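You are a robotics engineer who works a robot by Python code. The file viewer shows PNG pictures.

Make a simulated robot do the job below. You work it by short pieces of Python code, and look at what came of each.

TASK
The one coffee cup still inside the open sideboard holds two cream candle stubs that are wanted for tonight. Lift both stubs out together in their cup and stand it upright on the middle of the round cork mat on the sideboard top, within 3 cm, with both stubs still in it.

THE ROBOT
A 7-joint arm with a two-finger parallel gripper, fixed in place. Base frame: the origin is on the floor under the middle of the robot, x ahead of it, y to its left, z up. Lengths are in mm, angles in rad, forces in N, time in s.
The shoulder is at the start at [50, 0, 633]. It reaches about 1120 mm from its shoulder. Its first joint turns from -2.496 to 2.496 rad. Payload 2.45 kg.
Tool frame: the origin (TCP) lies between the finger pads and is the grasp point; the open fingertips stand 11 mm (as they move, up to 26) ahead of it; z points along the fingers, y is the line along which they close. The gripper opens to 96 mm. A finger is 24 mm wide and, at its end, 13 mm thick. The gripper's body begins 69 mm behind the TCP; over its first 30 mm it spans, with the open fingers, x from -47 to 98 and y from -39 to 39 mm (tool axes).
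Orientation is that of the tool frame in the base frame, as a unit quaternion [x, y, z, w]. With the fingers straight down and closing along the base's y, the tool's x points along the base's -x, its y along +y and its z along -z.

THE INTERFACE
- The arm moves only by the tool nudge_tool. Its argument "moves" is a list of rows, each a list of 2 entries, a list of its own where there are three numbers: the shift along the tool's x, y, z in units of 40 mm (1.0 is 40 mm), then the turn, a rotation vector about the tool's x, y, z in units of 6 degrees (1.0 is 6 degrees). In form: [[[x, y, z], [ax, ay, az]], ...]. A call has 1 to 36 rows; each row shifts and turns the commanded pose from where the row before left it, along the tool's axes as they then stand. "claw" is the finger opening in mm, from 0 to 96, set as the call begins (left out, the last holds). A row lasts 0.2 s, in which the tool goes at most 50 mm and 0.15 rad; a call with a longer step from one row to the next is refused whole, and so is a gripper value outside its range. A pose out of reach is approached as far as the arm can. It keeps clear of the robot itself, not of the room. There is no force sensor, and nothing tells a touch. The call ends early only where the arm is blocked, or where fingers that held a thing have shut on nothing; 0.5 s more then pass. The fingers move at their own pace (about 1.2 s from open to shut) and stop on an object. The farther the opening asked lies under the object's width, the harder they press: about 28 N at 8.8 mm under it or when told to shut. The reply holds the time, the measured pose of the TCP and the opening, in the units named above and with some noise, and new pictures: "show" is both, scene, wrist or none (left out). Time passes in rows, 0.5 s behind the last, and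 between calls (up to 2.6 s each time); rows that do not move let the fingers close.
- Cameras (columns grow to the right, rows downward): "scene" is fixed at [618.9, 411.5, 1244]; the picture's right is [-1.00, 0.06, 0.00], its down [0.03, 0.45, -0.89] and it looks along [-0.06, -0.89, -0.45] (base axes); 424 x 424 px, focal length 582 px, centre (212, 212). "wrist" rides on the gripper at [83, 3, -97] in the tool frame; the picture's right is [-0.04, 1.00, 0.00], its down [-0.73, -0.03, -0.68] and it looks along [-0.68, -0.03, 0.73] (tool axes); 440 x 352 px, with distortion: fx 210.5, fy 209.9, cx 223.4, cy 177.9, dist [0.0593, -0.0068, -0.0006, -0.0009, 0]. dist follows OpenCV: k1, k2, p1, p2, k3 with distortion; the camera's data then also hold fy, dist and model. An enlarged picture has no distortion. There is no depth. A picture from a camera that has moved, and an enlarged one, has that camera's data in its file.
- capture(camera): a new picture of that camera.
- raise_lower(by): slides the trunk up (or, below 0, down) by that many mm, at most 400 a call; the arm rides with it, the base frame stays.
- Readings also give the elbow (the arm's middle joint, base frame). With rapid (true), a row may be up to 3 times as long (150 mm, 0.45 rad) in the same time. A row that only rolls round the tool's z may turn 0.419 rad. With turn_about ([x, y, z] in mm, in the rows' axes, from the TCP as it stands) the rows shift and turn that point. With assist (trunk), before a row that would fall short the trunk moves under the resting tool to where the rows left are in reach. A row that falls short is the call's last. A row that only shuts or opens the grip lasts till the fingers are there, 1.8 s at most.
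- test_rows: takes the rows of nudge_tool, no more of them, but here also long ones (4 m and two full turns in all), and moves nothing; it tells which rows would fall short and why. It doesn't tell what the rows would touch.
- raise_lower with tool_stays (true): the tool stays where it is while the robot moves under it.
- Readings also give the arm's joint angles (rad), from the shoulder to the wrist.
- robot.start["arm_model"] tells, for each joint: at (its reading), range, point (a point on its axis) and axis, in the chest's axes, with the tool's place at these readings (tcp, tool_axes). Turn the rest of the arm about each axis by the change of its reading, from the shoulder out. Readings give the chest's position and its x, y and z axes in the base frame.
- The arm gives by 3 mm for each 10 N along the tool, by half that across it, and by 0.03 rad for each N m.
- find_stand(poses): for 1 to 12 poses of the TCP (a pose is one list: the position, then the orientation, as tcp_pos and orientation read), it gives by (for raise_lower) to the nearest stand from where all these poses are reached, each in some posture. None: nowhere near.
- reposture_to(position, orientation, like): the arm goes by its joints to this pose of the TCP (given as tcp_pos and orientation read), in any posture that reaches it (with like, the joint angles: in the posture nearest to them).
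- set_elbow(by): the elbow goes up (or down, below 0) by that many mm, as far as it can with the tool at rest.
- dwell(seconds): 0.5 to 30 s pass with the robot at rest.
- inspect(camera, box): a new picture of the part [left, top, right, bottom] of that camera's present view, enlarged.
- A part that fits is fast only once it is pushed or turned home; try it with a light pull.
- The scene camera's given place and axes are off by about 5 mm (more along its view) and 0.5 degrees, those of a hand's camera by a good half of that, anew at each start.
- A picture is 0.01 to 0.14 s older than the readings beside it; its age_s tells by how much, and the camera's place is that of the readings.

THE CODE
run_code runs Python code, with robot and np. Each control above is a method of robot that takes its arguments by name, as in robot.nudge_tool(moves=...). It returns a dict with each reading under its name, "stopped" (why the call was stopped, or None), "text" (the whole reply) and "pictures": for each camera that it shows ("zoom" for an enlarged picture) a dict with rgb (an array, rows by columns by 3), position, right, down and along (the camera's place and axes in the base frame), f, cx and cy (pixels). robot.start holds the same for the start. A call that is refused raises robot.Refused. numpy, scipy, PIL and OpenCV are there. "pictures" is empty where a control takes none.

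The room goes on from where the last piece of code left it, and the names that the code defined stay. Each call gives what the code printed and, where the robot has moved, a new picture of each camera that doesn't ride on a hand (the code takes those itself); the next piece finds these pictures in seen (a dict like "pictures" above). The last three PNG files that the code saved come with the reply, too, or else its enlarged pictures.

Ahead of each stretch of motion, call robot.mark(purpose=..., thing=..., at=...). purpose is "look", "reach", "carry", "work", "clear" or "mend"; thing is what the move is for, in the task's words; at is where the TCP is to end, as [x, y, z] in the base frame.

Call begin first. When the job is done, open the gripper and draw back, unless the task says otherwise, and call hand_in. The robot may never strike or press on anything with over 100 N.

Request:
begin()

```text
The code runs in /workdir/runs/start0.
t: 0.0
tcp_pos: [474.1, 18.3, 992.8]
orientation: [0.0, 1.0, -0.001, 0.0]
opening: 96.0
joint angles: [0.012, 0.077, -0.026, 0.225, 0.058, 0.67, 0.024]
elbow: [243.2, 12.6, 1220.2]
trunk travel left (down, up): [-293.0, 347.0]
chest position: [1.0, -0.7, 719.0]
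chest axes: [[1.0, 0.0002, 0.0], [-0.0002, 1.0, -0.0001], [0.0, 0.0001, 1.0]]
at 0 s; pictures: scene
```

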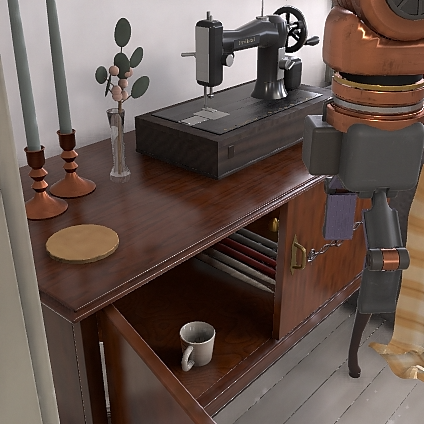

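```python
import json
from PIL import Image
s=robot.start
for k,v in s.items():
    if k not in('pictures',): print(k,':',v)
for k,v in s['pictures'].items(): print(k,{a:b for a,b in v.items() if a!='rgb'})
def save(p,name,sc=2):
    im=Image.fromarray(np.asarray(p['rgb']).astype(np.uint8)); im=im.resize((im.width*sc,im.height*sc),Image.LANCZOS); im.save(name)
w0=robot.capture(camera='wrist')['pictures']['wrist']
print({a:b for a,b in w0.items() if a!='rgb'})
save(w0,'w0.png',2)
s0=robot.capture(camera='scene')['pictures']['scene']
save(s0,'s0.png',3)
```

```text
stopped : None
text : t: 0.0
tcp_pos: [474.1, 18.3, 992.8]
orientation: [0.0, 1.0, -0.001, 0.0]
opening: 96.0
joint angles: [0.012, 0.077, -0.026, 0.225, 0.058, 0.67, 0.024]
elbow: [243.2, 12.6, 1220.2]
trunk travel left (down, up): [-293.0, 347.0]
chest position: [1.0, -0.7, 719.0]
chest axes: [[1.0, 0.0002, 0.0], [-0.0002, 1.0, -0.0001], [0.0, 0.0001, 1.0]]
t : 0.0
tcp_pos : [474.1, 18.3, 992.8]
orientation : [0.0, 1.0, -0.001, 0.0]
opening : 96.0
joint angles : [0.012, 0.077, -0.026, 0.225, 0.058, 0.67, 0.024]
elbow : [243.2, 12.6, 1220.2]
trunk travel left (down, up) : [-293.0, 347.0]
chest position : [1.0, -0.7, 719.0]
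chest axes : [[1.0, 0.0002, 0.0], [-0.0002, 1.0, -0.0001], [0.0, 0.0001, 1.0]]
arm_model : {'at': [0.01239, 0.07732, -0.02653, 0.22497, 0.05707, 0.66968, 0.02391], 'range': [[-2.46091, 2.46091], [-0.41888, 0.64577], [-0.62832, 0.62832], [-0.29671, 0.64577], [-2.86234, 2.86234], [-0.68068, 0.68068], [-3.00197, 3.00197]], 'point': [[50.0, -0.1, -84.9], [66.1, -0.3, 138.4], [98.1, 1.2, 274.1], [243.7, 12.9, 501.2], [306.8, 14.4, 530.8], [473.9, 18.4, 486.4], [473.9, 18.4, 426.4]], 'axis': [[0.0, 0.0001, -1.0], [0.037, 2.9998, 0.0003], [1.9464, -0.024, -0.4593], [0.0005, 3.9947, -0.2064], [0.9052, 0.0218, 0.4243], [-0.0723, 2.9991, 0.0001], [-0.0001, 0.0, -1.0]], 'slides': [False, False, False, False, False, False, False], 'tcp': [473.9, 18.4, 274.8], 'tool_axes': [[-1.0, -0.0002, 0.0001], [-0.0002, 1.0, 0.0], [-0.0001, 0.0, -1.0]]}
scene {'position': array([ 618.9,  411.5, 1244. ]), 'right': array([-0.9979,  0.0645,  0.    ]), 'down': array([ 0.029 ,  0.4486, -0.8933]), 'along': array([-0.0576, -0.8914, -0.4496]), 'f': 582.5, 'cx': 212.0, 'cy': 212.0, 'age_s': 0.089}
wrist {'position': array([ 391.8,   22.6, 1090. ]), 'right': array([ 3.830e-02,  9.993e-01, -5.000e-04]), 'down': array([ 0.7346, -0.0279,  0.678 ]), 'along': array([ 0.6775, -0.0263, -0.735 ]), 'f': 210.5, 'cx': 223.4, 'cy': 177.9, 'fy': 209.9, 'dist': array([ 0.0593, -0.0068, -0.0006, -0.0009,  0.    ]), 'model': 'radial', 'age_s': 0.039}
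{'position': array([ 391.8,   22.6, 1090. ]), 'right': array([ 3.830e-02,  9.993e-01, -5.000e-04]), 'down': array([ 0.7346, -0.0279,  0.678 ]), 'along': array([ 0.6775, -0.0263, -0.735 ]), 'f': 210.5, 'cx': 223.4, 'cy': 177.9, 'fy': 209.9, 'dist': array([ 0.0593, -0.0068, -0.0006, -0.0009,  0.    ]), 'model': 'radial', 'age_s': 0.039}
at 0 s; pictures: w0.png, s0.png
```

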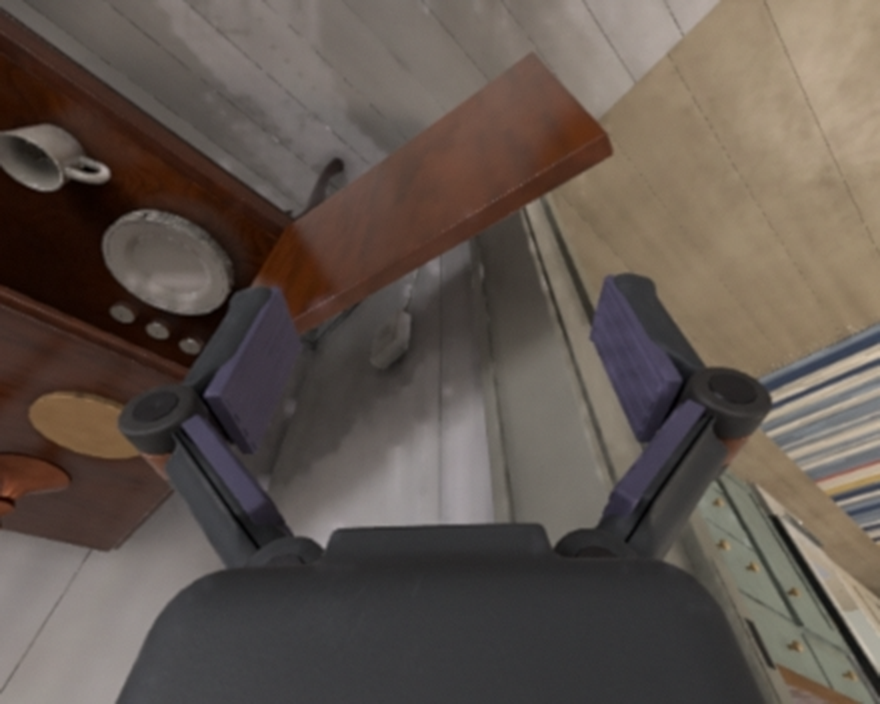

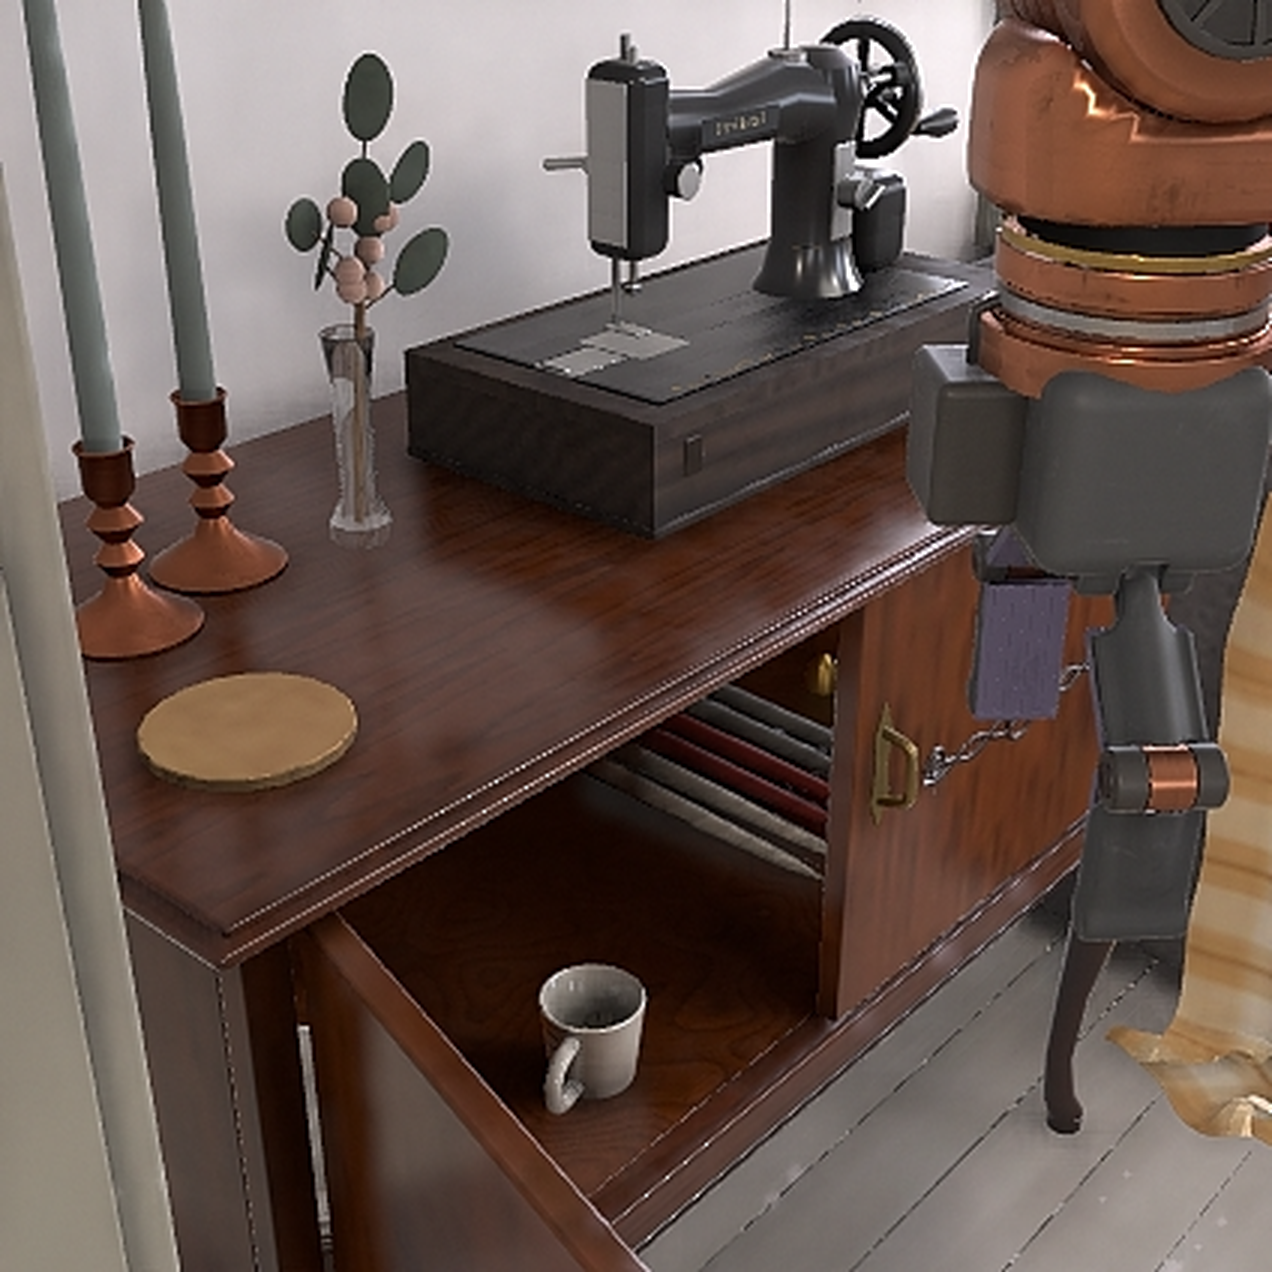

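```python
def zoom(cam,box,name,sc=2):
    r=robot.inspect(camera=cam,box=box); p=r['pictures']['zoom']
    print(name,p['rgb'].shape,{a:b for a,b in p.items() if a!='rgb'})
    save(p,name,sc); return p
zs_cup=zoom('scene',[162,308,232,378],'a.png')
zw_cup=zoom('wrist',[0,45,73,118],'b.png')
zw_in=zoom('wrist',[0,20,180,200],'c.png')
```

```text
a.png (424, 424, 3) {'position': array([ 618.9,  411.5, 1244. ]), 'right': array([-0.9979,  0.0645,  0.    ]), 'down': array([ 0.029 ,  0.4486, -0.8933]), 'along': array([-0.0576, -0.8914, -0.4496]), 'f': 3528.1, 'cx': 302.9, 'cy': -581.5, 'age_s': 0.089}
b.png (351, 440, 3) {'position': array([ 391.8,   22.6, 1090. ]), 'right': array([ 3.830e-02,  9.993e-01, -5.000e-04]), 'down': array([ 0.7346, -0.0279,  0.678 ]), 'along': array([ 0.6775, -0.0263, -0.735 ]), 'f': 1045.9, 'cx': 1073.0, 'cy': 632.2, 'age_s': 0.039}
c.png (351, 440, 3) {'position': array([ 391.8,   22.6, 1090. ]), 'right': array([ 3.830e-02,  9.993e-01, -5.000e-04]), 'down': array([ 0.7346, -0.0279,  0.678 ]), 'along': array([ 0.6775, -0.0263, -0.735 ]), 'f': 421.1, 'cx': 432.0, 'cy': 306.5, 'age_s': 0.039}
at 0 s; pictures: a.png, b.png, c.png
```

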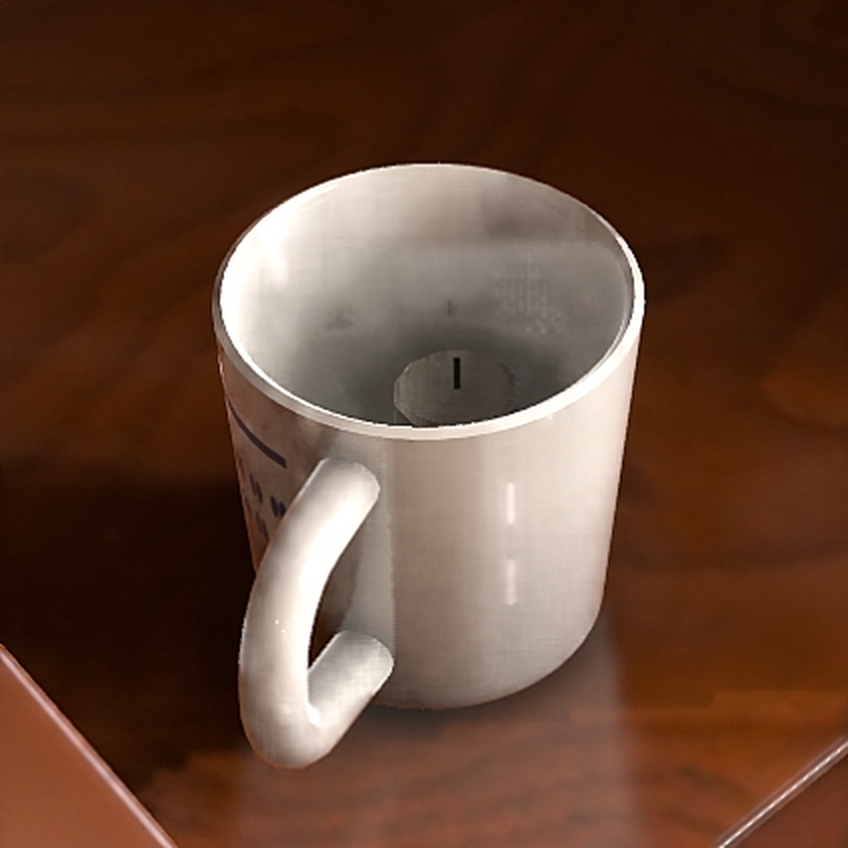

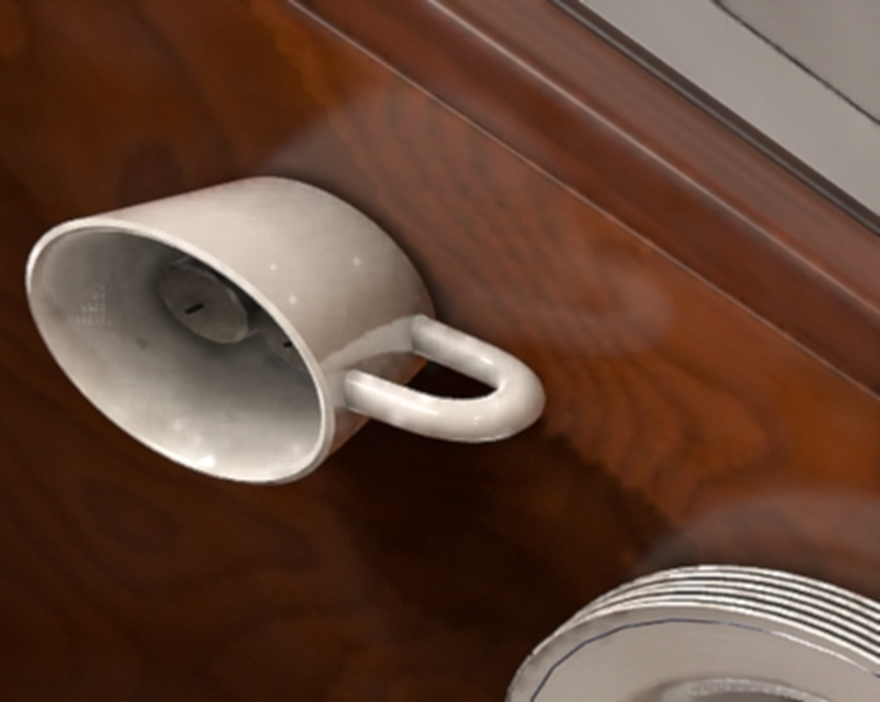

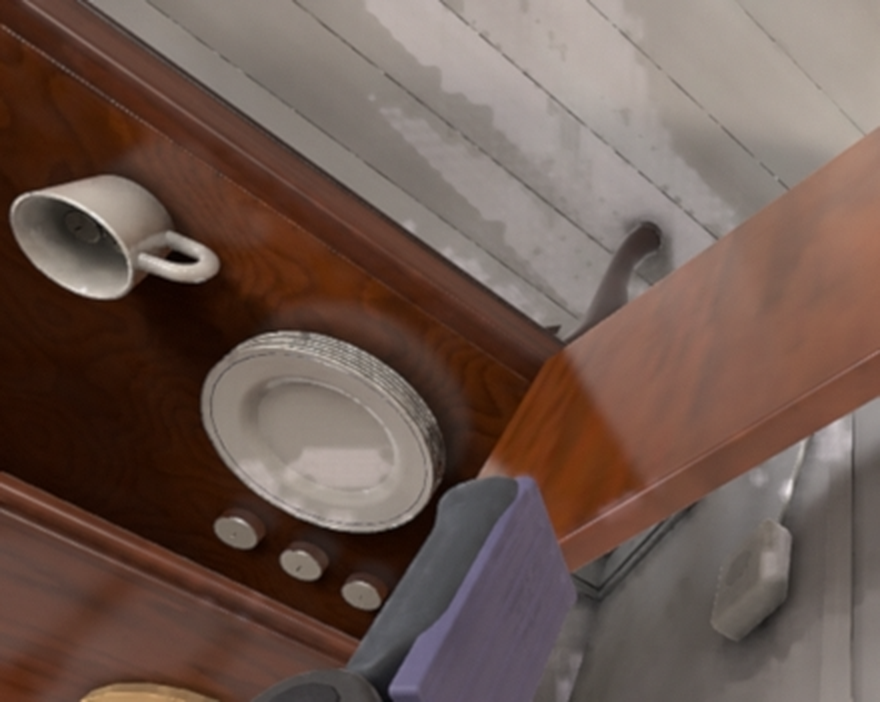

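```python
zs_mat=zoom('scene',[40,200,125,285],'a.png')
zw_mat=zoom('wrist',[0,140,140,280],'b.png')
zs_open=zoom('scene',[60,170,314,424],'c.png',3)
```

```text
a.png (424, 424, 3) {'position': array([ 618.9,  411.5, 1244. ]), 'right': array([-0.9979,  0.0645,  0.    ]), 'down': array([ 0.029 ,  0.4486, -0.8933]), 'along': array([-0.0576, -0.8914, -0.4496]), 'f': 2905.5, 'cx': 858.0, 'cy': 59.9, 'age_s': 0.089}
b.png (351, 440, 3) {'position': array([ 391.8,   22.6, 1090. ]), 'right': array([ 3.830e-02,  9.993e-01, -5.000e-04]), 'down': array([ 0.7346, -0.0279,  0.678 ]), 'along': array([ 0.6775, -0.0263, -0.735 ]), 'f': 535.4, 'cx': 549.3, 'cy': 95.5, 'age_s': 0.039}
c.png (424, 424, 3) {'position': array([ 618.9,  411.5, 1244. ]), 'right': array([-0.9979,  0.0645,  0.    ]), 'down': array([ 0.029 ,  0.4486, -0.8933]), 'along': array([-0.0576, -0.8914, -0.4496]), 'f': 972.3, 'cx': 253.7, 'cy': 70.1, 'age_s': 0.089}
at 0 s; pictures: a.png, b.png, c.png
```

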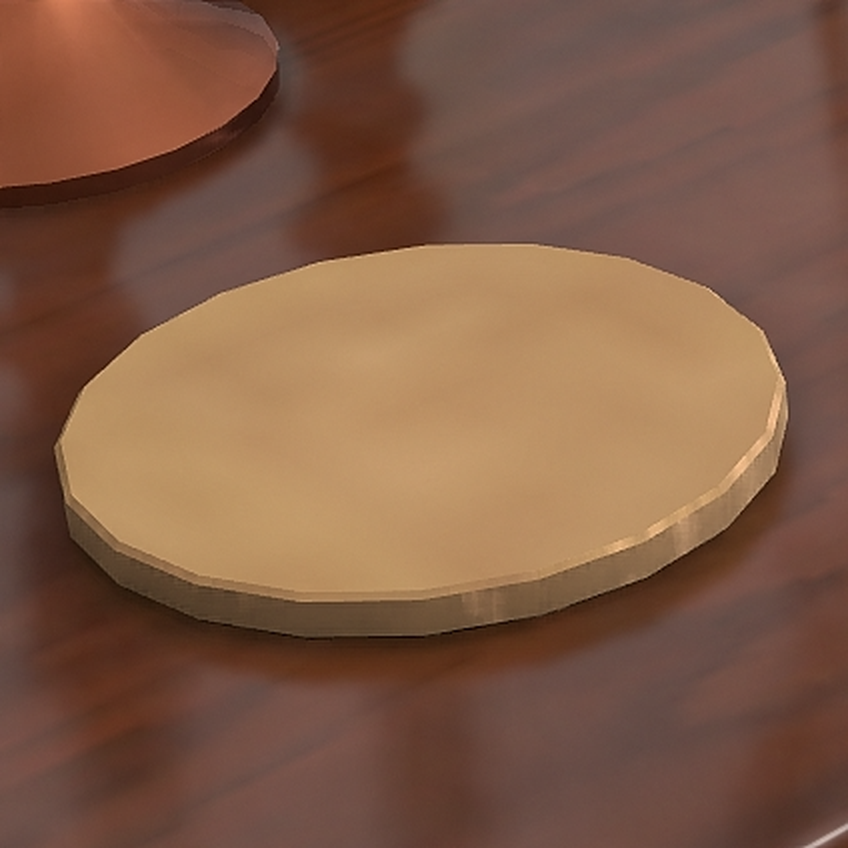

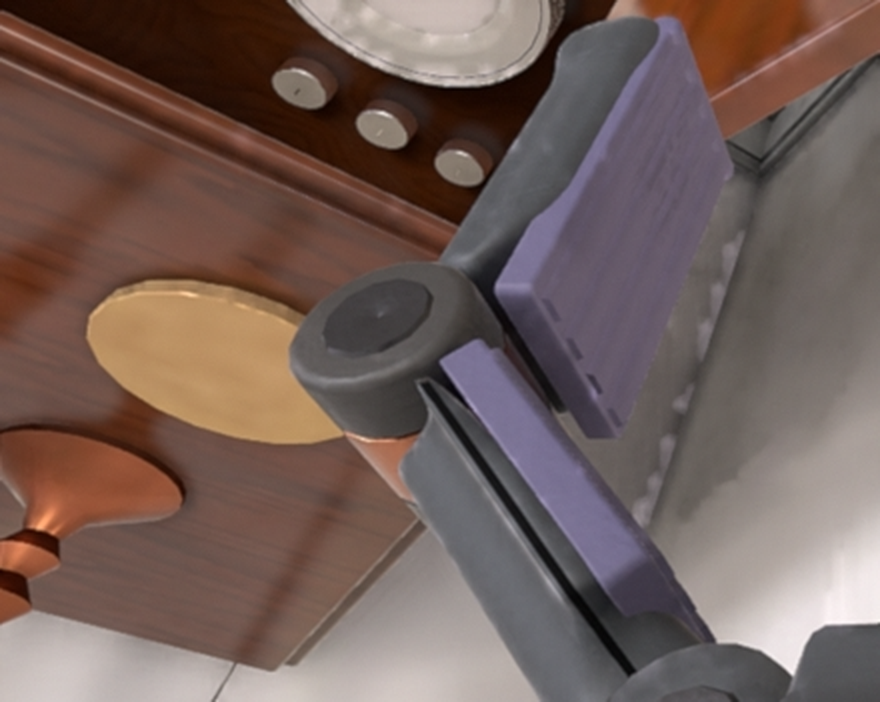

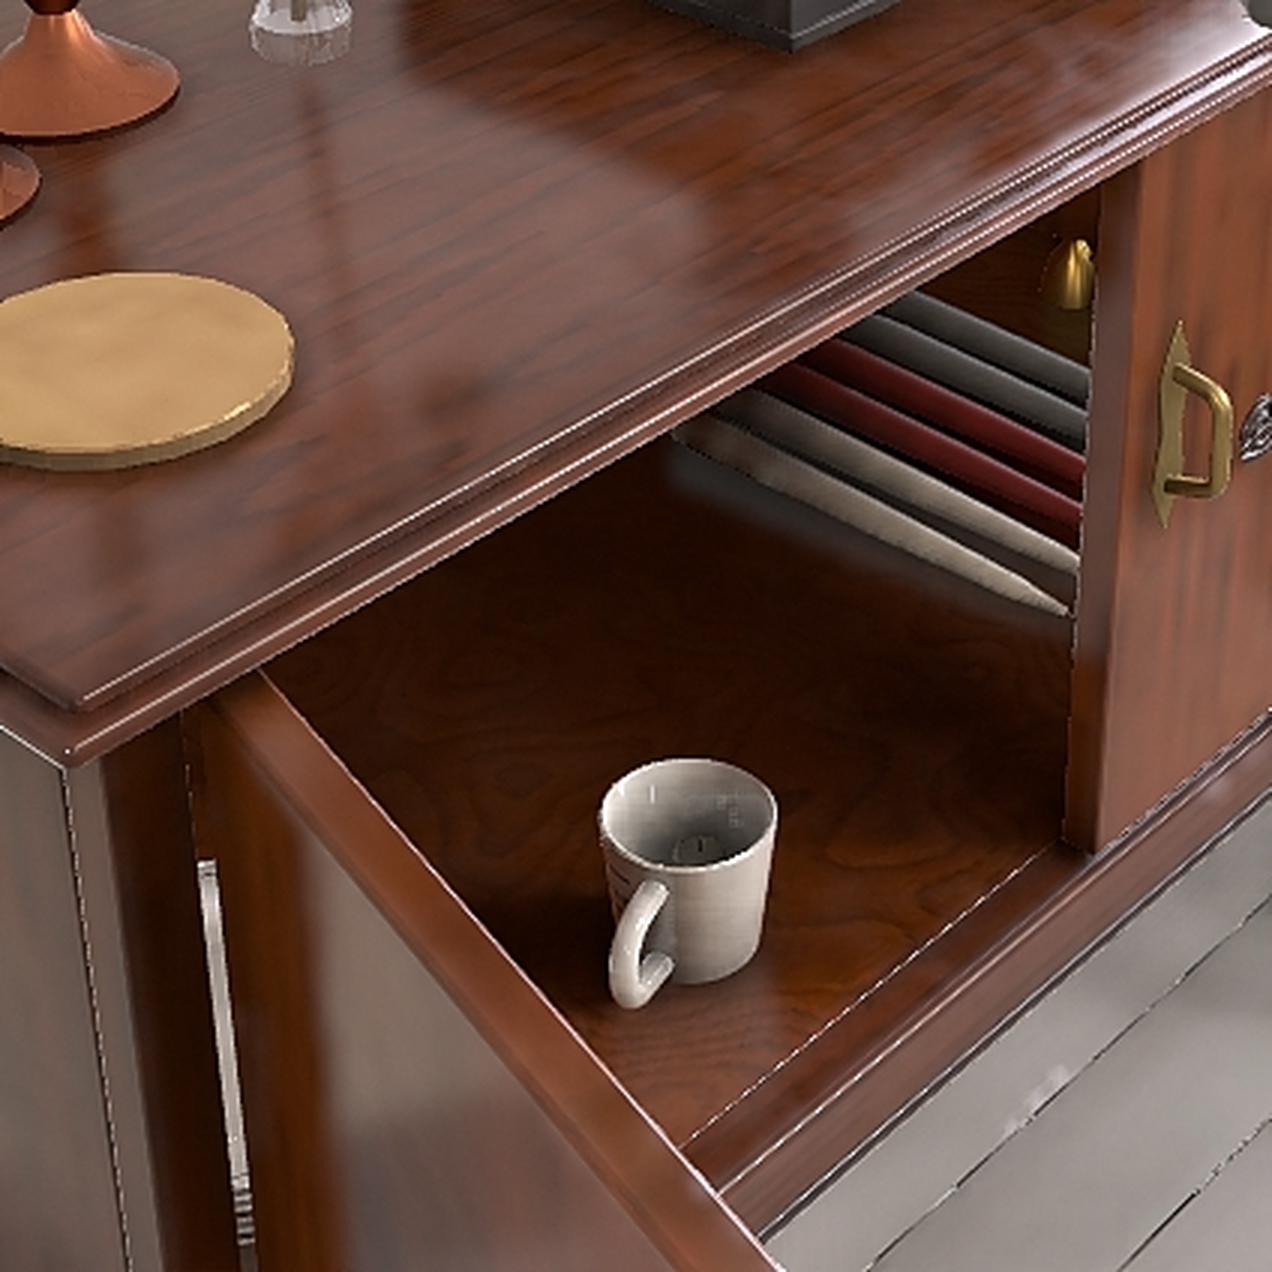

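```python
import cv2
from scipy.optimize import least_squares
from scipy.spatial.transform import Rotation as Rot
np.set_printoptions(precision=2,suppress=True,linewidth=150)
def ray(p,u,v,sc=1):
    u=u/sc; v=v/sc
    if 'dist' in p:
        K=np.array([[p['f'],0,p['cx']],[0,p.get('fy',p['f']),p['cy']],[0,0,1]])
        x,y=cv2.undistortPoints(np.array([[[u,v]]],float),K,np.array(p['dist'],float))[0,0]
    else:
        x=(u-p['cx'])/p['f']; y=(v-p['cy'])/p['f']
    d=x*np.array(p['right'])+y*np.array(p['down'])+np.array(p['along'])
    return np.array(p['position'],float),d/np.linalg.norm(d)
def proj(p,X,sc=1):
    X=np.atleast_2d(X)-np.array(p['position'])
    c=np.stack([X@p['right'],X@p['down'],X@p['along']],1)
    if 'dist' in p:
        K=np.array([[p['f'],0,p['cx']],[0,p.get('fy',p['f']),p['cy']],[0,0,1]])
        uv=cv2.projectPoints(c.astype(float),np.zeros(3),np.zeros(3),K,np.array(p['dist'],float))[0][:,0]
    else:
        uv=c[:,:2]/c[:,2:]*p['f']+[p['cx'],p['cy']]
    return uv*sc
def onz(p,u,v,z,sc=1):
    o,d=ray(p,u,v,sc); return o+d*(z-o[2])/d[2]
def tri(*rs):
    A=np.zeros((3,3));b=np.zeros(3)
    for o,d in rs:
        M=np.eye(3)-np.outer(d,d);A+=M;b+=M@o
    X=np.linalg.solve(A,b)
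    return X,[round(float(np.linalg.norm(np.cross(X-o,d))),1) for o,d in rs]
def fitcircle(obs,x0):
    def f(x):
        r=[]
        for p,pts,sc in obs:
            for u,v in pts:
                q=onz(p,u,v,x[2],sc); r.append(np.hypot(*(q[:2]-x[:2]))-x[3])
        return r
    r=least_squares(f,x0); return r.x,np.abs(r.fun).max()
rim_s=[(213,305),(430,163),(646,300),(430,439),(280,203),(570,199),(280,401),(580,396)]
rim_w=[(26,280),(90,217),(200,250),(290,325),(334,420),(275,484),(150,445),(60,360)]
print('rim',fitcircle([(zs_cup,rim_s,2),(zw_cup,rim_w,2)],[600,-500,500,40]))
mat_s=[(55,447),(140,334),(318,263),(480,243),(630,258),(765,330),(786,385),(722,492),(540,577),(305,599),(118,550)]
mat_w=[(88,335),(115,296),(170,289),(240,305),(130,395),(210,430),(290,444),(335,438)]
print('mat',fitcircle([(zs_mat,mat_s,2),(zw_mat,mat_w,2)],[750,-300,800,55]))
print('wick1 top',tri(ray(zs_cup,457,359,2),ray(zw_cup,186,311,2)))
print('wick1 bot',tri(ray(zs_cup,457,389,2),ray(zw_cup,203,304,2)))
print('handle top root',tri(ray(zs_cup,350,480,2),ray(zw_cup,350,392,2)))
print('handle low root',tri(ray(zs_cup,362,655,2),ray(zw_cup,418,335,2)))
print('handle outer',tri(ray(zs_cup,274,680,2),ray(zw_cup,510,408,2)))
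```

```text
rim (array([ 583.71, -535.32,  490.3 ,   36.31]), np.float64(5.848634689784337))
mat (array([ 769.34, -397.59,  788.36,   56.19]), np.float64(8.91888782880627))
wick1 top (array([ 579.98, -555.93,  459.23]), [3.8, 3.8])
wick1 bot (array([ 580.03, -554.98,  453.43]), [3.9, 3.9])
handle top root (array([ 599.98, -511.85,  471.12]), [3.2, 3.2])
handle low root (array([ 598.22, -516.55,  429.3 ]), [3.5, 3.5])
handle outer (array([ 612.96, -482.2 ,  454.07]), [4.3, 4.3])
at 0 s; pictures: none, as the robot has not moved
```

```python
for zt in (770,780,790):
    print('zt',zt)
    a=onz(zs_open,80,703,zt,3); b=onz(zs_open,900,245,zt,3); print(' top corner',a,'front edge',b,'dir',np.degrees(np.arctan2(*(b-a)[1::-1])))
    a=onz(zw_mat,0,55,zt,2); b=onz(zw_mat,430,255,zt,2); print(' wrist front edge',a,b,np.degrees(np.arctan2(*(a-b)[1::-1])))
    print(' back corner',onz(zw_mat,275,670,zt,2))
    print(' door top',onz(zs_open,260,672,zt-25,3),onz(zs_open,785,1272,zt-25,3),onz(zs_open,205,700,zt-25,3),onz(zs_open,700,1272,zt-25,3))
    print(' door top wrist',onz(w0,607,133,zt-25,2),onz(w0,613,153,zt-25,2),onz(w0,295,317,zt-25,2))
    print(' candlesticks',onz(s0,135,625,zt,3),onz(s0,218,565,zt,3),'vase',onz(s0,360,522,zt,3),'sew',onz(s0,655,540,zt,3),onz(s0,408,457,zt,3))
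for zf in (400,410,420):
    print('zf',zf)
    a=onz(zs_open,680,1150,zf,3); b=onz(zs_open,1060,842,zf,3); print(' shelf edge',a,b,np.degrees(np.arctan2(*(b-a)[1::-1])))
    print(' right door bottom',onz(zs_open,1093,853,zf,3))
    a=onz(zw_in,0,27,zf,2); b=onz(zw_in,530,385,zf,2); print(' wrist shelf edge',a,b,np.degrees(np.arctan2(*(a-b)[1::-1])))
    print(' door bottom', onz(w0,532,53,zf,2),onz(zw_in,565,345,zf,2))
    print(' plates',onz(zw_in,320,440,zf+35,2),onz(zw_in,203,400,zf+35,2),onz(zw_in,435,480,zf+35,2))
    print(' cup base front',onz(zs_cup,430,709,zf,2),onz(zs_cup,600,610,zf,2),onz(zw_cup,370,225,zf,2))
    print(' linen',onz(zs_open,1068,615,zf,3),onz(zs_open,680,445,zf,3))
```

```text
zt 770
 top corner [ 761.23 -244.21  770.  ] front edge [ 510.99 -497.92  770.  ] dir -134.6053510584673
 wrist front edge [ 604.29 -386.08  770.  ] [ 713.33 -277.93  770.  ] -135.2354061060876
 back corner [1116.37 -576.4   770.  ]
 door top [ 718.89 -290.55  745.  ] [583.33 -57.13 745.  ] [ 733.35 -277.93  745.  ] [602.06 -58.34 745.  ]
 door top wrist [490.47 136.96 745.  ] [504.51 144.67 745.  ] [ 650.07 -142.28  745.  ]
 candlesticks [ 862.65 -562.94  770.  ] [ 825.24 -649.4   770.  ] vase [ 737.75 -716.01  770.  ] sew [ 536.01 -671.76  770.  ] [ 711.06 -840.38  770.  ]
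zt 780
 top corner [ 758.23 -230.37  780.  ] front edge [ 513.27 -478.73  780.  ] dir -134.60535105846728
 wrist front edge [ 597.65 -373.31  780.  ] [ 703.29 -268.54  780.  ] -135.23540610608754
 back corner [1093.73 -557.68  780.  ]
 door top [ 716.88 -276.48  755.  ] [584.05 -47.74 755.  ] [ 731.06 -264.12  755.  ] [602.4  -48.92 755.  ]
 door top wrist [487.61 133.64 755.  ] [501.24 141.13 755.  ] [ 642.59 -137.5   755.  ]
 candlesticks [ 857.51 -542.38  780.  ] [ 820.89 -627.02  780.  ] vase [ 735.24 -692.23  780.  ] sew [ 537.76 -648.9   780.  ] [ 709.12 -813.96  780.  ]
zt 790
 top corner [ 755.22 -216.54  790.  ] front edge [ 515.54 -459.55  790.  ] dir -134.60535105846728
 wrist front edge [ 591.01 -360.54  790.  ] [ 693.24 -259.14  790.  ] -135.23540610608762
 back corner [1071.09 -538.96  790.  ]
 door top [ 714.88 -262.41  765.  ] [584.76 -38.34 765.  ] [ 728.76 -250.3   765.  ] [602.74 -39.51 765.  ]
 door top wrist [484.75 130.33 765.  ] [497.97 137.6  765.  ] [ 635.1  -132.72  765.  ]
 candlesticks [ 852.36 -521.82  790.  ] [ 816.53 -604.64  790.  ] vase [ 732.73 -668.44  790.  ] sew [ 539.51 -626.05  790.  ] [ 707.17 -787.55  790.  ]
zf 400
 shelf edge [ 595.42 -445.42  400.  ] [ 417.33 -622.26  400.  ] -135.20190233412052
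 right door bottom [ 403.79 -613.71  400.  ]
 wrist shelf edge [ 464.49 -567.76  400.  ] [ 740.   -289.25  400.  ] -134.68957023386017
 door bottom [489.23 131.   400.  ] [ 704.03 -247.57  400.  ]
 plates [ 767.93 -476.58  435.  ] [ 725.53 -558.28  435.  ] [ 813.51 -390.5   435.  ]
 cup base front [ 588.11 -539.94  400.  ] [ 556.93 -563.57  400.  ] [ 572.09 -531.78  400.  ]
 linen [ 385.55 -798.68  400.  ] [ 574.36 -975.7   400.  ]
zf 410
 shelf edge [ 595.7  -435.27  410.  ] [ 419.72 -610.01  410.  ] -135.20190233412052
 right door bottom [ 406.34 -601.56  410.  ]
 wrist shelf edge [ 463.44 -559.21  410.  ] [ 734.96 -284.73  410.  ] -134.68957023386017
 door bottom [487.82 129.43 410.  ] [ 699.51 -243.65  410.  ]
 plates [ 762.19 -468.96  445.  ] [ 720.43 -549.41  445.  ] [ 807.07 -384.19  445.  ]
 cup base front [ 588.48 -528.67  410.  ] [ 557.66 -552.01  410.  ] [ 569.48 -523.75  410.  ]
 linen [ 388.32 -784.34  410.  ] [ 574.88 -959.26  410.  ]
zf 420
 shelf edge [ 595.98 -425.12  420.  ] [ 422.11 -597.76  420.  ] -135.2019023341205
 right door bottom [ 408.88 -589.42  420.  ]
 wrist shelf edge [ 462.38 -550.65  420.  ] [ 729.91 -280.21  420.  ] -134.68957023386017
 door bottom [486.4  127.86 420.  ] [ 694.98 -239.74  420.  ]
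 plates [ 756.45 -461.34  455.  ] [ 715.34 -540.54  455.  ] [ 800.63 -377.88  455.  ]
 cup base front [ 588.84 -517.39  420.  ] [ 558.4  -540.46  420.  ] [ 566.86 -515.71  420.  ]
 linen [ 391.08 -770.    420.  ] [ 575.41 -942.82  420.  ]
at 0 s; pictures: none, as the robot has not moved
```

```python
def ori(phi,pitch,roll=0):
    ph,pt=np.radians([phi,pitch])
    z=np.array([np.cos(ph)*np.cos(pt),np.sin(ph)*np.cos(pt),-np.sin(pt)])
    y=np.array([-np.sin(ph),np.cos(ph),0]); x=np.cross(y,z)
    return Rot.from_matrix(np.stack([x,y,z],1))*Rot.from_euler('z',roll,degrees=True)
def pose(p,R): return [float(a) for a in p]+[float(a) for a in R.as_quat()]
cup=np.array([584,-535,465.]); mat=np.array([769,-398,843.])
r=robot.find_stand(poses=[pose(cup,ori(-75,45))]); print(r)
for pitch in (20,30,40,50,60):
    for phi in (-45,-60,-75,-90,-105):
        r=robot.find_stand(poses=[pose(cup,ori(phi,pitch))]); print('cup',pitch,phi,r['text'].replace('\n',' | '))
    for phi in (-29,):
        r=robot.find_stand(poses=[pose(mat,ori(phi,pitch))]); print('mat',pitch,phi,r['text'].replace('\n',' | '))
```

```text
{'stopped': None, 'text': 'by: 0.0', 'by': 0.0, 'pictures': {}}
cup 20 -45 by: 0.0
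cup 20 -60 by: 0.0
cup 20 -75 by: 0.0
cup 20 -90 by: 0.0
cup 20 -105 by: 0.0
mat 20 -29 by: 0.0
cup 30 -45 by: 0.0
cup 30 -60 by: 0.0
cup 30 -75 by: 0.0
cup 30 -90 by: 0.0
cup 30 -105 by: 0.0
mat 30 -29 by: 0.0
cup 40 -45 by: 0.0
cup 40 -60 by: 0.0
cup 40 -75 by: 0.0
cup 40 -90 by: 0.0
cup 40 -105 by: 0.0
mat 40 -29 by: 100.0
cup 50 -45 by: 0.0
cup 50 -60 by: 0.0
cup 50 -75 by: 0.0
cup 50 -90 by: 0.0
cup 50 -105 by: 0.0
mat 50 -29 by: 200.0
cup 60 -45 by: 0.0
cup 60 -60 by: 0.0
cup 60 -75 by: 0.0
cup 60 -90 by: 0.0
cup 60 -105 by: 0.0
mat 60 -29 by: 300.0
at 0 s; pictures: scene
```

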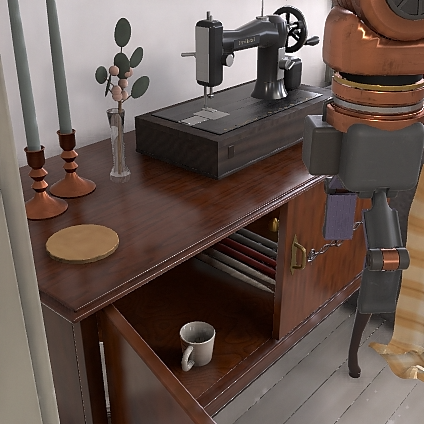

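```python
am=robot.start['arm_model']
q0=np.array(am['at']); rng=np.array(am['range']); PT=np.array(am['point']); AX=np.array(am['axis'])
chest=np.array(robot.start['chest position'])
def fk(q,dz=0):
    R=np.eye(3); t=np.zeros(3); pts=[]
    for i in range(7):
        pts.append(R@PT[i]+t)
        Ri=Rot.from_rotvec(AX[i]*(q[i]-q0[i])).as_matrix()
        t=t+R@(PT[i]-Ri@PT[i]); R=R@Ri
    off=chest+[0,0,dz]
    return R@np.array(am['tcp'])+t+off, R@np.array(am['tool_axes']).T, np.array(pts)+off
G=np.linalg.norm(AX,axis=1)
def ik(p,Rr,qi,dz=0):
    def f(q):
        a,b,_=fk(q,dz)
        return np.r_[a-p,200*(Rot.from_matrix(b)*Rr.inv()).as_rotvec(),0.5*(q-qi)*G]
    r=least_squares(f,np.clip(qi,rng[:,0]+1e-4,rng[:,1]-1e-4),bounds=(rng[:,0],rng[:,1]))
    return r.x,np.linalg.norm(r.fun[:6])
N=np.array([1,-1,0])/2**.5; T=np.array([1,1,0])/2**.5
def ntz(p): p=np.array(p); return np.stack([p@N,p@T,p[...,2]],-1)
for pitch in (20,30,40):
    for phi in (-75,-90,-105):
        q,e=ik(cup,ori(phi,pitch),np.array([.7,.4,0,.1,0,0.1,0])); pts=fk(q)[2]
        print('cup',pitch,phi,q,round(e,1),'elbow',ntz(pts[3]),'wrist',ntz(pts[5]))
    for phi in (-29,-45,-60,-75):
        q,e=ik(mat,ori(phi,pitch),np.array([.5,.3,0,.1,0,0.1,0])); pts=fk(q)[2]
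        print('mat',pitch,phi,q,round(e,1),'elbow',ntz(pts[3]),'wrist',ntz(pts[5]),robot.find_stand(poses=[pose(mat,ori(phi,pitch))])['by'])
```

```text
cup 20 -75 [ 0.66  0.61 -0.12  0.11 -1.82  0.27  2.23] 32.4 elbow [390.19 145.63 668.08] wrist [587.62 113.91 552.92]
cup 20 -90 [ 0.6   0.61 -0.11  0.02 -1.35  0.32  1.77] 56.8 elbow [385.15 162.18 668.22] wrist [593.81 140.14 572.17]
cup 20 -105 [ 0.57  0.6  -0.11  0.01 -1.24  0.38  1.77] 84.1 elbow [387.86 170.72 678.46] wrist [598.89 156.25 586.23]
mat 20 -29 [ 0.51  0.35 -0.    0.08  0.    0.19 -0.  ] 0.0 elbow [421.6  146.72 981.76] wrist [634.05 207.53 915.35] 0.0
mat 20 -45 [ 0.21  0.38  0.07  0.03 -0.63  0.26  0.58] 0.0 elbow [399.64 227.22 940.2 ] wrist [626.35 262.33 915.35] 0.0
mat 20 -60 [ 0.38  0.42 -0.1  -0.04 -0.83  0.38  0.85] 14.3 elbow [396.78 247.08 886.74] wrist [619.83 300.67 911.63] 0.0
mat 20 -75 [ 0.35  0.43 -0.11 -0.02 -0.99  0.41  1.08] 44.5 elbow [385.44 264.43 884.33] wrist [608.2  320.23 906.94] 100.0
cup 30 -75 [ 0.62  0.61 -0.07 -0.04 -0.94  0.28  1.2 ] 25.1 elbow [396.85 134.99 670.58] wrist [609.51 110.58 584.38]
cup 30 -90 [ 0.6   0.6  -0.09 -0.02 -1.02  0.34  1.44] 49.2 elbow [397.33 151.1  681.64] wrist [610.47 132.86 595.11]
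cup 30 -105 [ 0.58  0.59 -0.09 -0.02 -1.02  0.39  1.58] 75.6 elbow [399.19 159.82 691.64] wrist [613.35 147.49 606.59]
mat 30 -29 [ 0.51  0.36 -0.    0.01  0.    0.32 -0.  ] 0.0 elbow [427.51 148.37 960.9 ] wrist [649.02 211.82 948.78] 0.0
mat 30 -45 [ 0.44  0.4  -0.05 -0.06 -0.38  0.4   0.4 ] 3.2 elbow [418.33 201.03 913.35] wrist [638.79 260.23 947.06] 0.0
mat 30 -60 [ 0.4   0.41 -0.08 -0.05 -0.64  0.42  0.71] 23.8 elbow [403.47 232.1  906.78] wrist [624.48 290.1  938.97] 100.0
mat 30 -75 [ 0.37  0.41 -0.1  -0.04 -0.8   0.45  0.95] 50.4 elbow [392.44 251.15 902.82] wrist [613.5  309.97 933.13] 200.0
cup 40 -75 [ 0.64  0.59 -0.05 -0.06 -0.67  0.32  0.95] 23.0 elbow [412.19 118.   692.08] wrist [626.52 102.56 608.01]
cup 40 -90 [ 0.62  0.59 -0.07 -0.04 -0.78  0.36  1.22] 45.3 elbow [410.28 135.18 697.83] wrist [625.66 122.14 616.06]
cup 40 -105 [ 0.61  0.58 -0.08 -0.04 -0.81  0.4   1.43] 69.6 elbow [410.64 144.59 705.18] wrist [626.95 135.1  625.41]
mat 40 -29 [ 0.52  0.39 -0.01 -0.07  0.    0.44  0.  ] 14.7 elbow [434.49 149.87 928.8 ] wrist [652.7  212.86 969.51] 100.0
mat 40 -45 [ 0.46  0.39 -0.04 -0.07 -0.27  0.45  0.34] 21.2 elbow [421.35 188.86 926.33] wrist [640.19 250.1  966.36] 100.0
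mat 40 -60 [ 0.42  0.4  -0.07 -0.06 -0.49  0.46  0.62] 37.3 elbow [409.32 216.69 921.93] wrist [628.61 277.26 960.5 ] 100.0
mat 40 -75 [ 0.39  0.4  -0.09 -0.05 -0.64  0.48  0.86] 59.5 elbow [399.54 235.64 918.39] wrist [619.02 296.54 955.38] 200.0
at 0 s; pictures: scene
```

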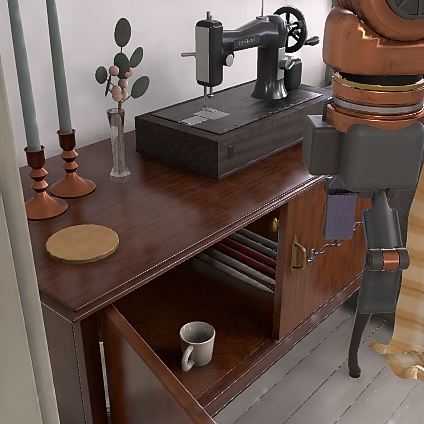

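```python
from scipy.spatial.transform import Slerp
def rows_from(p,R,poses):
    rows=[]
    for p2,R2 in poses:
        d=R.inv().apply(np.array(p2)-p)/40; w=np.degrees((R.inv()*R2).as_rotvec())/6
        rows.append([[float(a) for a in d],[float(a) for a in w]]); p=np.array(p2,float);R=R2
    return rows
def W(n,t,z): return N*n+T*t+np.array([0,0,z])
P0=np.array(robot.start['tcp_pos']);R0=Rot.from_quat(robot.start['orientation'])
for roll in (0,-180,180):
  for phi,pitch in ((-90,30),(-100,35)):
    Rg=ori(phi,pitch,roll); pre=cup-Rg.apply([0,0,110])
    ps=[(P0+(pre-P0)*s,ori(phi*s,90+(pitch-90)*s,roll*s)) for s in np.linspace(0,1,9)[1:]]
    ps+=[(cup,Rg),(W(600,80,500),ori(-75,pitch,roll)),(W(600,200,890),ori(-50,pitch,roll)),(mat+[0,0,40],ori(-45,pitch,roll)),(mat,ori(-45,pitch,roll))]
    try:
        r=robot.test_rows(moves=rows_from(P0,R0,ps)); print(roll,phi,pitch,r['text'],'\n')
    except robot.Refused as e: print(e)
```

```text
0 -90 30 would fall short: row 10, 11 (row 10: joint 3, 7 at its end (1 is at the shoulder); short by 37.0 mm and 0.052 rad; another posture of the arm reaches the last pose; with assist the robot looks for a place from which the rows are in reach) 

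0 -100 35 would fall short: row 10, 11 (row 10: joint 3, 7 at its end (1 is at the shoulder); short by 24.0 mm and 0.052 rad; another posture of the arm reaches the last pose; with assist the robot looks for a place from which the rows are in reach) 

-180 -90 30 would fall short: row 12, 13 (row 12: joint 5 at its end (1 is at the shoulder); short by 27.0 mm and 0.017 rad; another posture of the arm reaches the last pose; with assist the robot looks for a place from which the rows are in reach) 

-180 -100 35 would fall short: row 12, 13 (row 12: joint 5 at its end (1 is at the shoulder); short by 33.0 mm and 0.017 rad; another posture of the arm reaches the last pose; with assist the robot looks for a place from which the rows are in reach) 

180 -90 30 would fall short: row 7, 8, 9, 10, 11 (row 7: joint 3, 7 at its end (1 is at the shoulder); short by 78.0 mm and 0.524 rad; another posture of the arm reaches the last pose; with assist the robot looks for a place from which the rows are in reach) 

180 -100 35 would fall short: row 6, 7, 8, 9, 10 (row 6: joint 3, 7 at its end (1 is at the shoulder); short by 20.0 mm and 0.14 rad; another posture of the arm reaches the last pose; with assist the robot looks for a place from which the rows are in reach)
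at 0 s; pictures: scene
```

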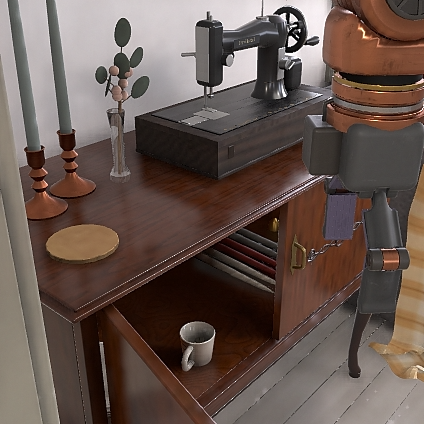

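```python
roll=-180
for phi,pitch in ((-90,25),(-90,30),(-100,30),(-95,35)):
  for ph1,ph2,ph3 in ((-90,-80,-50),(-90,-90,-55),(-80,-65,-50),(-90,-75,-60),(-90,-80,-42)):
    Rg=ori(phi,pitch,roll); pre=cup-Rg.apply([0,0,150])
    sl=Slerp([0,1],Rot.concatenate([R0,Rg]))
    ps=[(P0+(pre-P0)*s,sl(s)) for s in np.linspace(0,1,9)[1:]]
    ps+=[(cup,Rg),(W(610,90,520),ori(ph1,pitch,roll)),(W(610,180,890),ori(ph2,pitch,roll)),(mat+[0,0,35],ori(ph3,pitch,roll)),(mat,ori(ph3,pitch,roll))]
    try:
        r=robot.test_rows(moves=rows_from(P0,R0,ps)); print(phi,pitch,ph1,ph2,ph3,round(np.degrees((R0.inv()*Rg).magnitude())),r['text'][:150])
    except robot.Refused as e: print(e)
print(r)
```

```text
-90 25 -90 -80 -50 107 every row is in reach
-90 25 -90 -90 -55 107 every row is in reach
-90 25 -80 -65 -50 107 every row is in reach
-90 25 -90 -75 -60 107 every row is in reach
-90 25 -90 -80 -42 107 every row is in reach
-90 30 -90 -80 -50 104 every row is in reach
-90 30 -90 -90 -55 104 every row is in reach
-90 30 -80 -65 -50 104 every row is in reach
-90 30 -90 -75 -60 104 every row is in reach
-90 30 -90 -80 -42 104 every row is in reach
-100 30 -90 -80 -50 97 every row is in reach
-100 30 -90 -90 -55 97 every row is in reach
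-100 30 -80 -65 -50 97 every row is in reach
-100 30 -90 -75 -60 97 every row is in reach
-100 30 -90 -80 -42 97 every row is in reach
-95 35 -90 -80 -50 98 every row is in reach
-95 35 -90 -90 -55 98 every row is in reach
-95 35 -80 -65 -50 98 every row is in reach
-95 35 -90 -75 -60 98 every row is in reach
-95 35 -90 -80 -42 98 every row is in reach
{'stopped': None, 'text': 'every row is in reach', 'every row is in reach': '', 'pictures': {}}
at 0 s; pictures: scene
```

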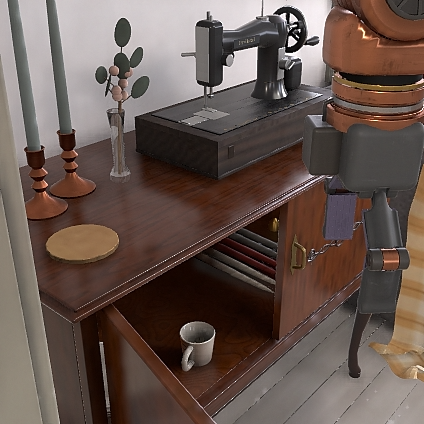

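```python
from math import comb
def bez(C,s):
    n=len(C)-1; return sum(comb(n,i)*(1-s)**(n-i)*s**i*np.array(C[i],float) for i in range(n+1))
def ease(n,ramp=0.25):
    t=(np.arange(n)+.5)/n; v=np.minimum(1,np.minimum(t,1-t)/ramp); v=np.sin(v*np.pi/2); return np.cumsum(v)/v.sum()
def path(fp,fR,n,ramp=0.25):
    ss=np.linspace(0,1,400); P=np.array([fp(s) for s in ss]); L=np.r_[0,np.cumsum(np.linalg.norm(np.diff(P,axis=0),axis=1))]
    return [(fp(s),fR(s)) for s in np.interp(ease(n,ramp)*L[-1],L,ss)]
hand=[[x,y,z] for x in(-12,12) for y in(-68,68) for z in(15,-40)]+[[x,y,z] for x in(-50,0,50,100) for y in(-42,42) for z in(-69,-125)]
hand+=[[60*np.cos(a),60*np.sin(a),z] for a in np.arange(0,6.28,.5) for z in(-150,-212,-250)]
hand=np.array(hand,float)
d0=np.array([717,-276.]);d1=np.array([488,134.]);dn=np.array([-(d1-d0)[1],(d1-d0)[0]]);dn/=np.linalg.norm(dn)
def clear(ps,extra=None):
    out=[]
    for p,R in ps:
        H=R.apply(hand if extra is None else np.vstack([hand,extra]))+p; h=ntz(H)
        top=np.hypot(np.maximum(0,678-h[:,0]),np.maximum(0,np.maximum(745-h[:,2],h[:,2]-785))).min()
        door=np.hypot(np.maximum(0,(H[:,:2]-d0)@dn),np.maximum(0,h[:,2]-760)).min()
        out.append([top,door])
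    return np.array(out).min(0)
PH,PI=-90,33
Rg=ori(PH,PI,180); A=W(660,90,550)
sl=Slerp([0,1],Rot.concatenate([R0,Rg]))
psA=path(lambda s:bez([P0,W(500,140,720),A],s),lambda s:sl(s),22)
rowsA=rows_from(P0,R0,psA)
print(clear(psA),max(np.linalg.norm(r[0])*40 for r in rowsA),max(np.radians(np.linalg.norm(r[1])*6) for r in rowsA))
print(robot.test_rows(moves=rowsA)['text'],A)
```

```text
[38.3  48.62] 34.256378595263904 0.11455629105441585
every row is in reach [ 530.33 -403.05  550.  ]
at 0 s; pictures: scene
```

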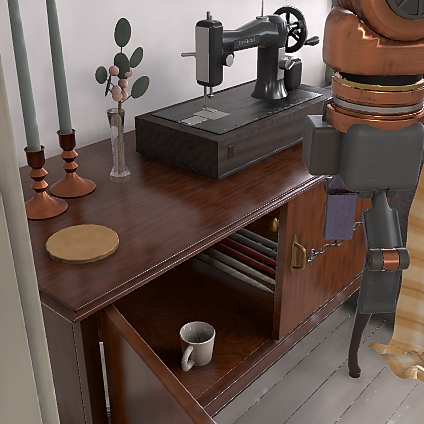

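```python
A=W(658,80,550)
psA=path(lambda s:bez([P0,W(490,135,710),A],s),lambda s:sl(s),22)
print(clear(psA))
log=[]
def go(ps,claw=None,show='wrist'):
    global cP,cR
    rows=rows_from(cP,cR,ps); kw={} if claw is None else {'claw':claw}
    r=robot.nudge_tool(moves=rows,show=show,**kw); log.append(r)
    print(r['text']); print('stopped',r['stopped'])
    cP,cR=np.array(ps[-1][0],float),ps[-1][1]
    print('err',np.array(r['tcp_pos'])-cP,np.degrees((Rot.from_quat(r['orientation'])*cR.inv()).as_rotvec()))
    return r
cP,cR=P0,R0
robot.mark(purpose='reach',thing='coffee cup with the two candle stubs',at=[float(a) for a in cup])
r=go(psA,96)
w1=r['pictures']['wrist']; save(w1,'w1.png',3)
```

```text
[43.   56.67]
t: 5.0
tcp_pos: [520.2, -405.4, 549.5]
orientation: [-0.622, 0.623, -0.336, -0.335]
opening: 96.0
joint angles: [0.728, 0.309, -0.478, 0.41, -0.864, 0.213, -0.696]
elbow: [442.1, -81.2, 873.0]
joints allow a turn about the tool's z of: [3.84, -2.443]
trunk travel left (down, up): [-293.0, 347.0]
chest position: [1.0, -0.8, 719.0]
chest axes: [[1.0, 0.0, 0.0], [0.0, 1.0, 0.0], [0.0, 0.0, 1.0]]
stopped None
err [-1.64  3.31 -0.5 ] [ 0.35 -0.11 -0.03]
at 5 s; pictures: scene, w1.png
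```

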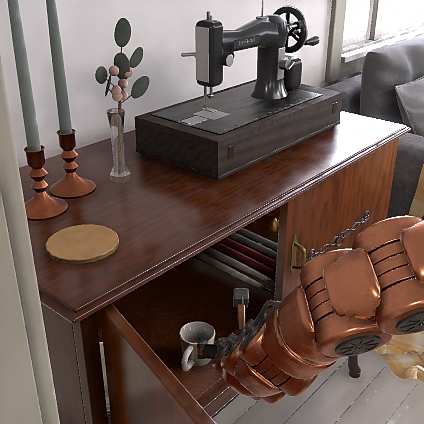

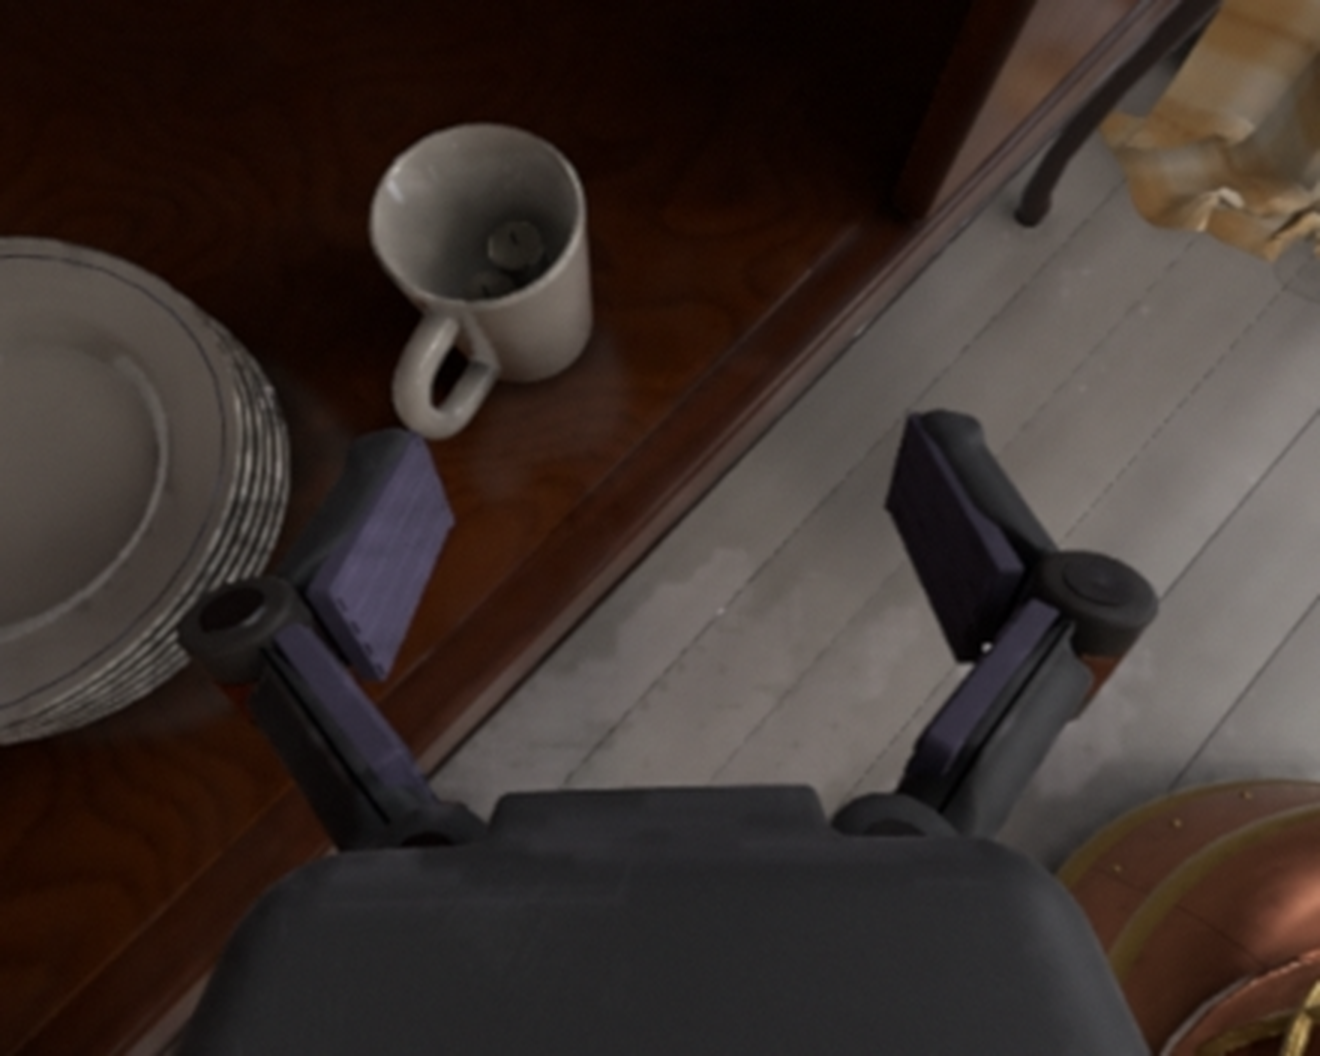

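```python
z1=zoom('wrist',[105,32,225,152],'a.png',3)
zs1=zoom('scene',[165,275,285,395],'b.png',3)
print({a:b for a,b in w1.items() if a!='rgb'})
print(robot.capture(camera='wrist')['text'])
```

```text
a.png (351, 440, 3) {'position': array([ 518.2, -369.8,  671.5]), 'right': array([-1.  ,  0.03, -0.03]), 'down': array([ 0.03,  0.97, -0.24]), 'along': array([ 0.02, -0.24, -0.97]), 'f': 630.6, 'cx': 391.4, 'cy': 426.8, 'age_s': 0.051}
b.png (424, 424, 3) {'position': array([ 618.9,  411.5, 1244. ]), 'right': array([-1.  ,  0.06,  0.  ]), 'down': array([ 0.03,  0.45, -0.89]), 'along': array([-0.06, -0.89, -0.45]), 'f': 2058.0, 'cx': 166.1, 'cy': -222.6, 'age_s': 0.101}
{'position': array([ 518.2, -369.8,  671.5]), 'right': array([-1.  ,  0.03, -0.03]), 'down': array([ 0.03,  0.97, -0.24]), 'along': array([ 0.02, -0.24, -0.97]), 'f': 210.5, 'cx': 223.4, 'cy': 177.9, 'fy': 209.9, 'dist': array([ 0.06, -0.01, -0.  , -0.  ,  0.  ]), 'model': 'radial', 'age_s': 0.051}
taken
at 5 s; pictures: a.png, b.png
```

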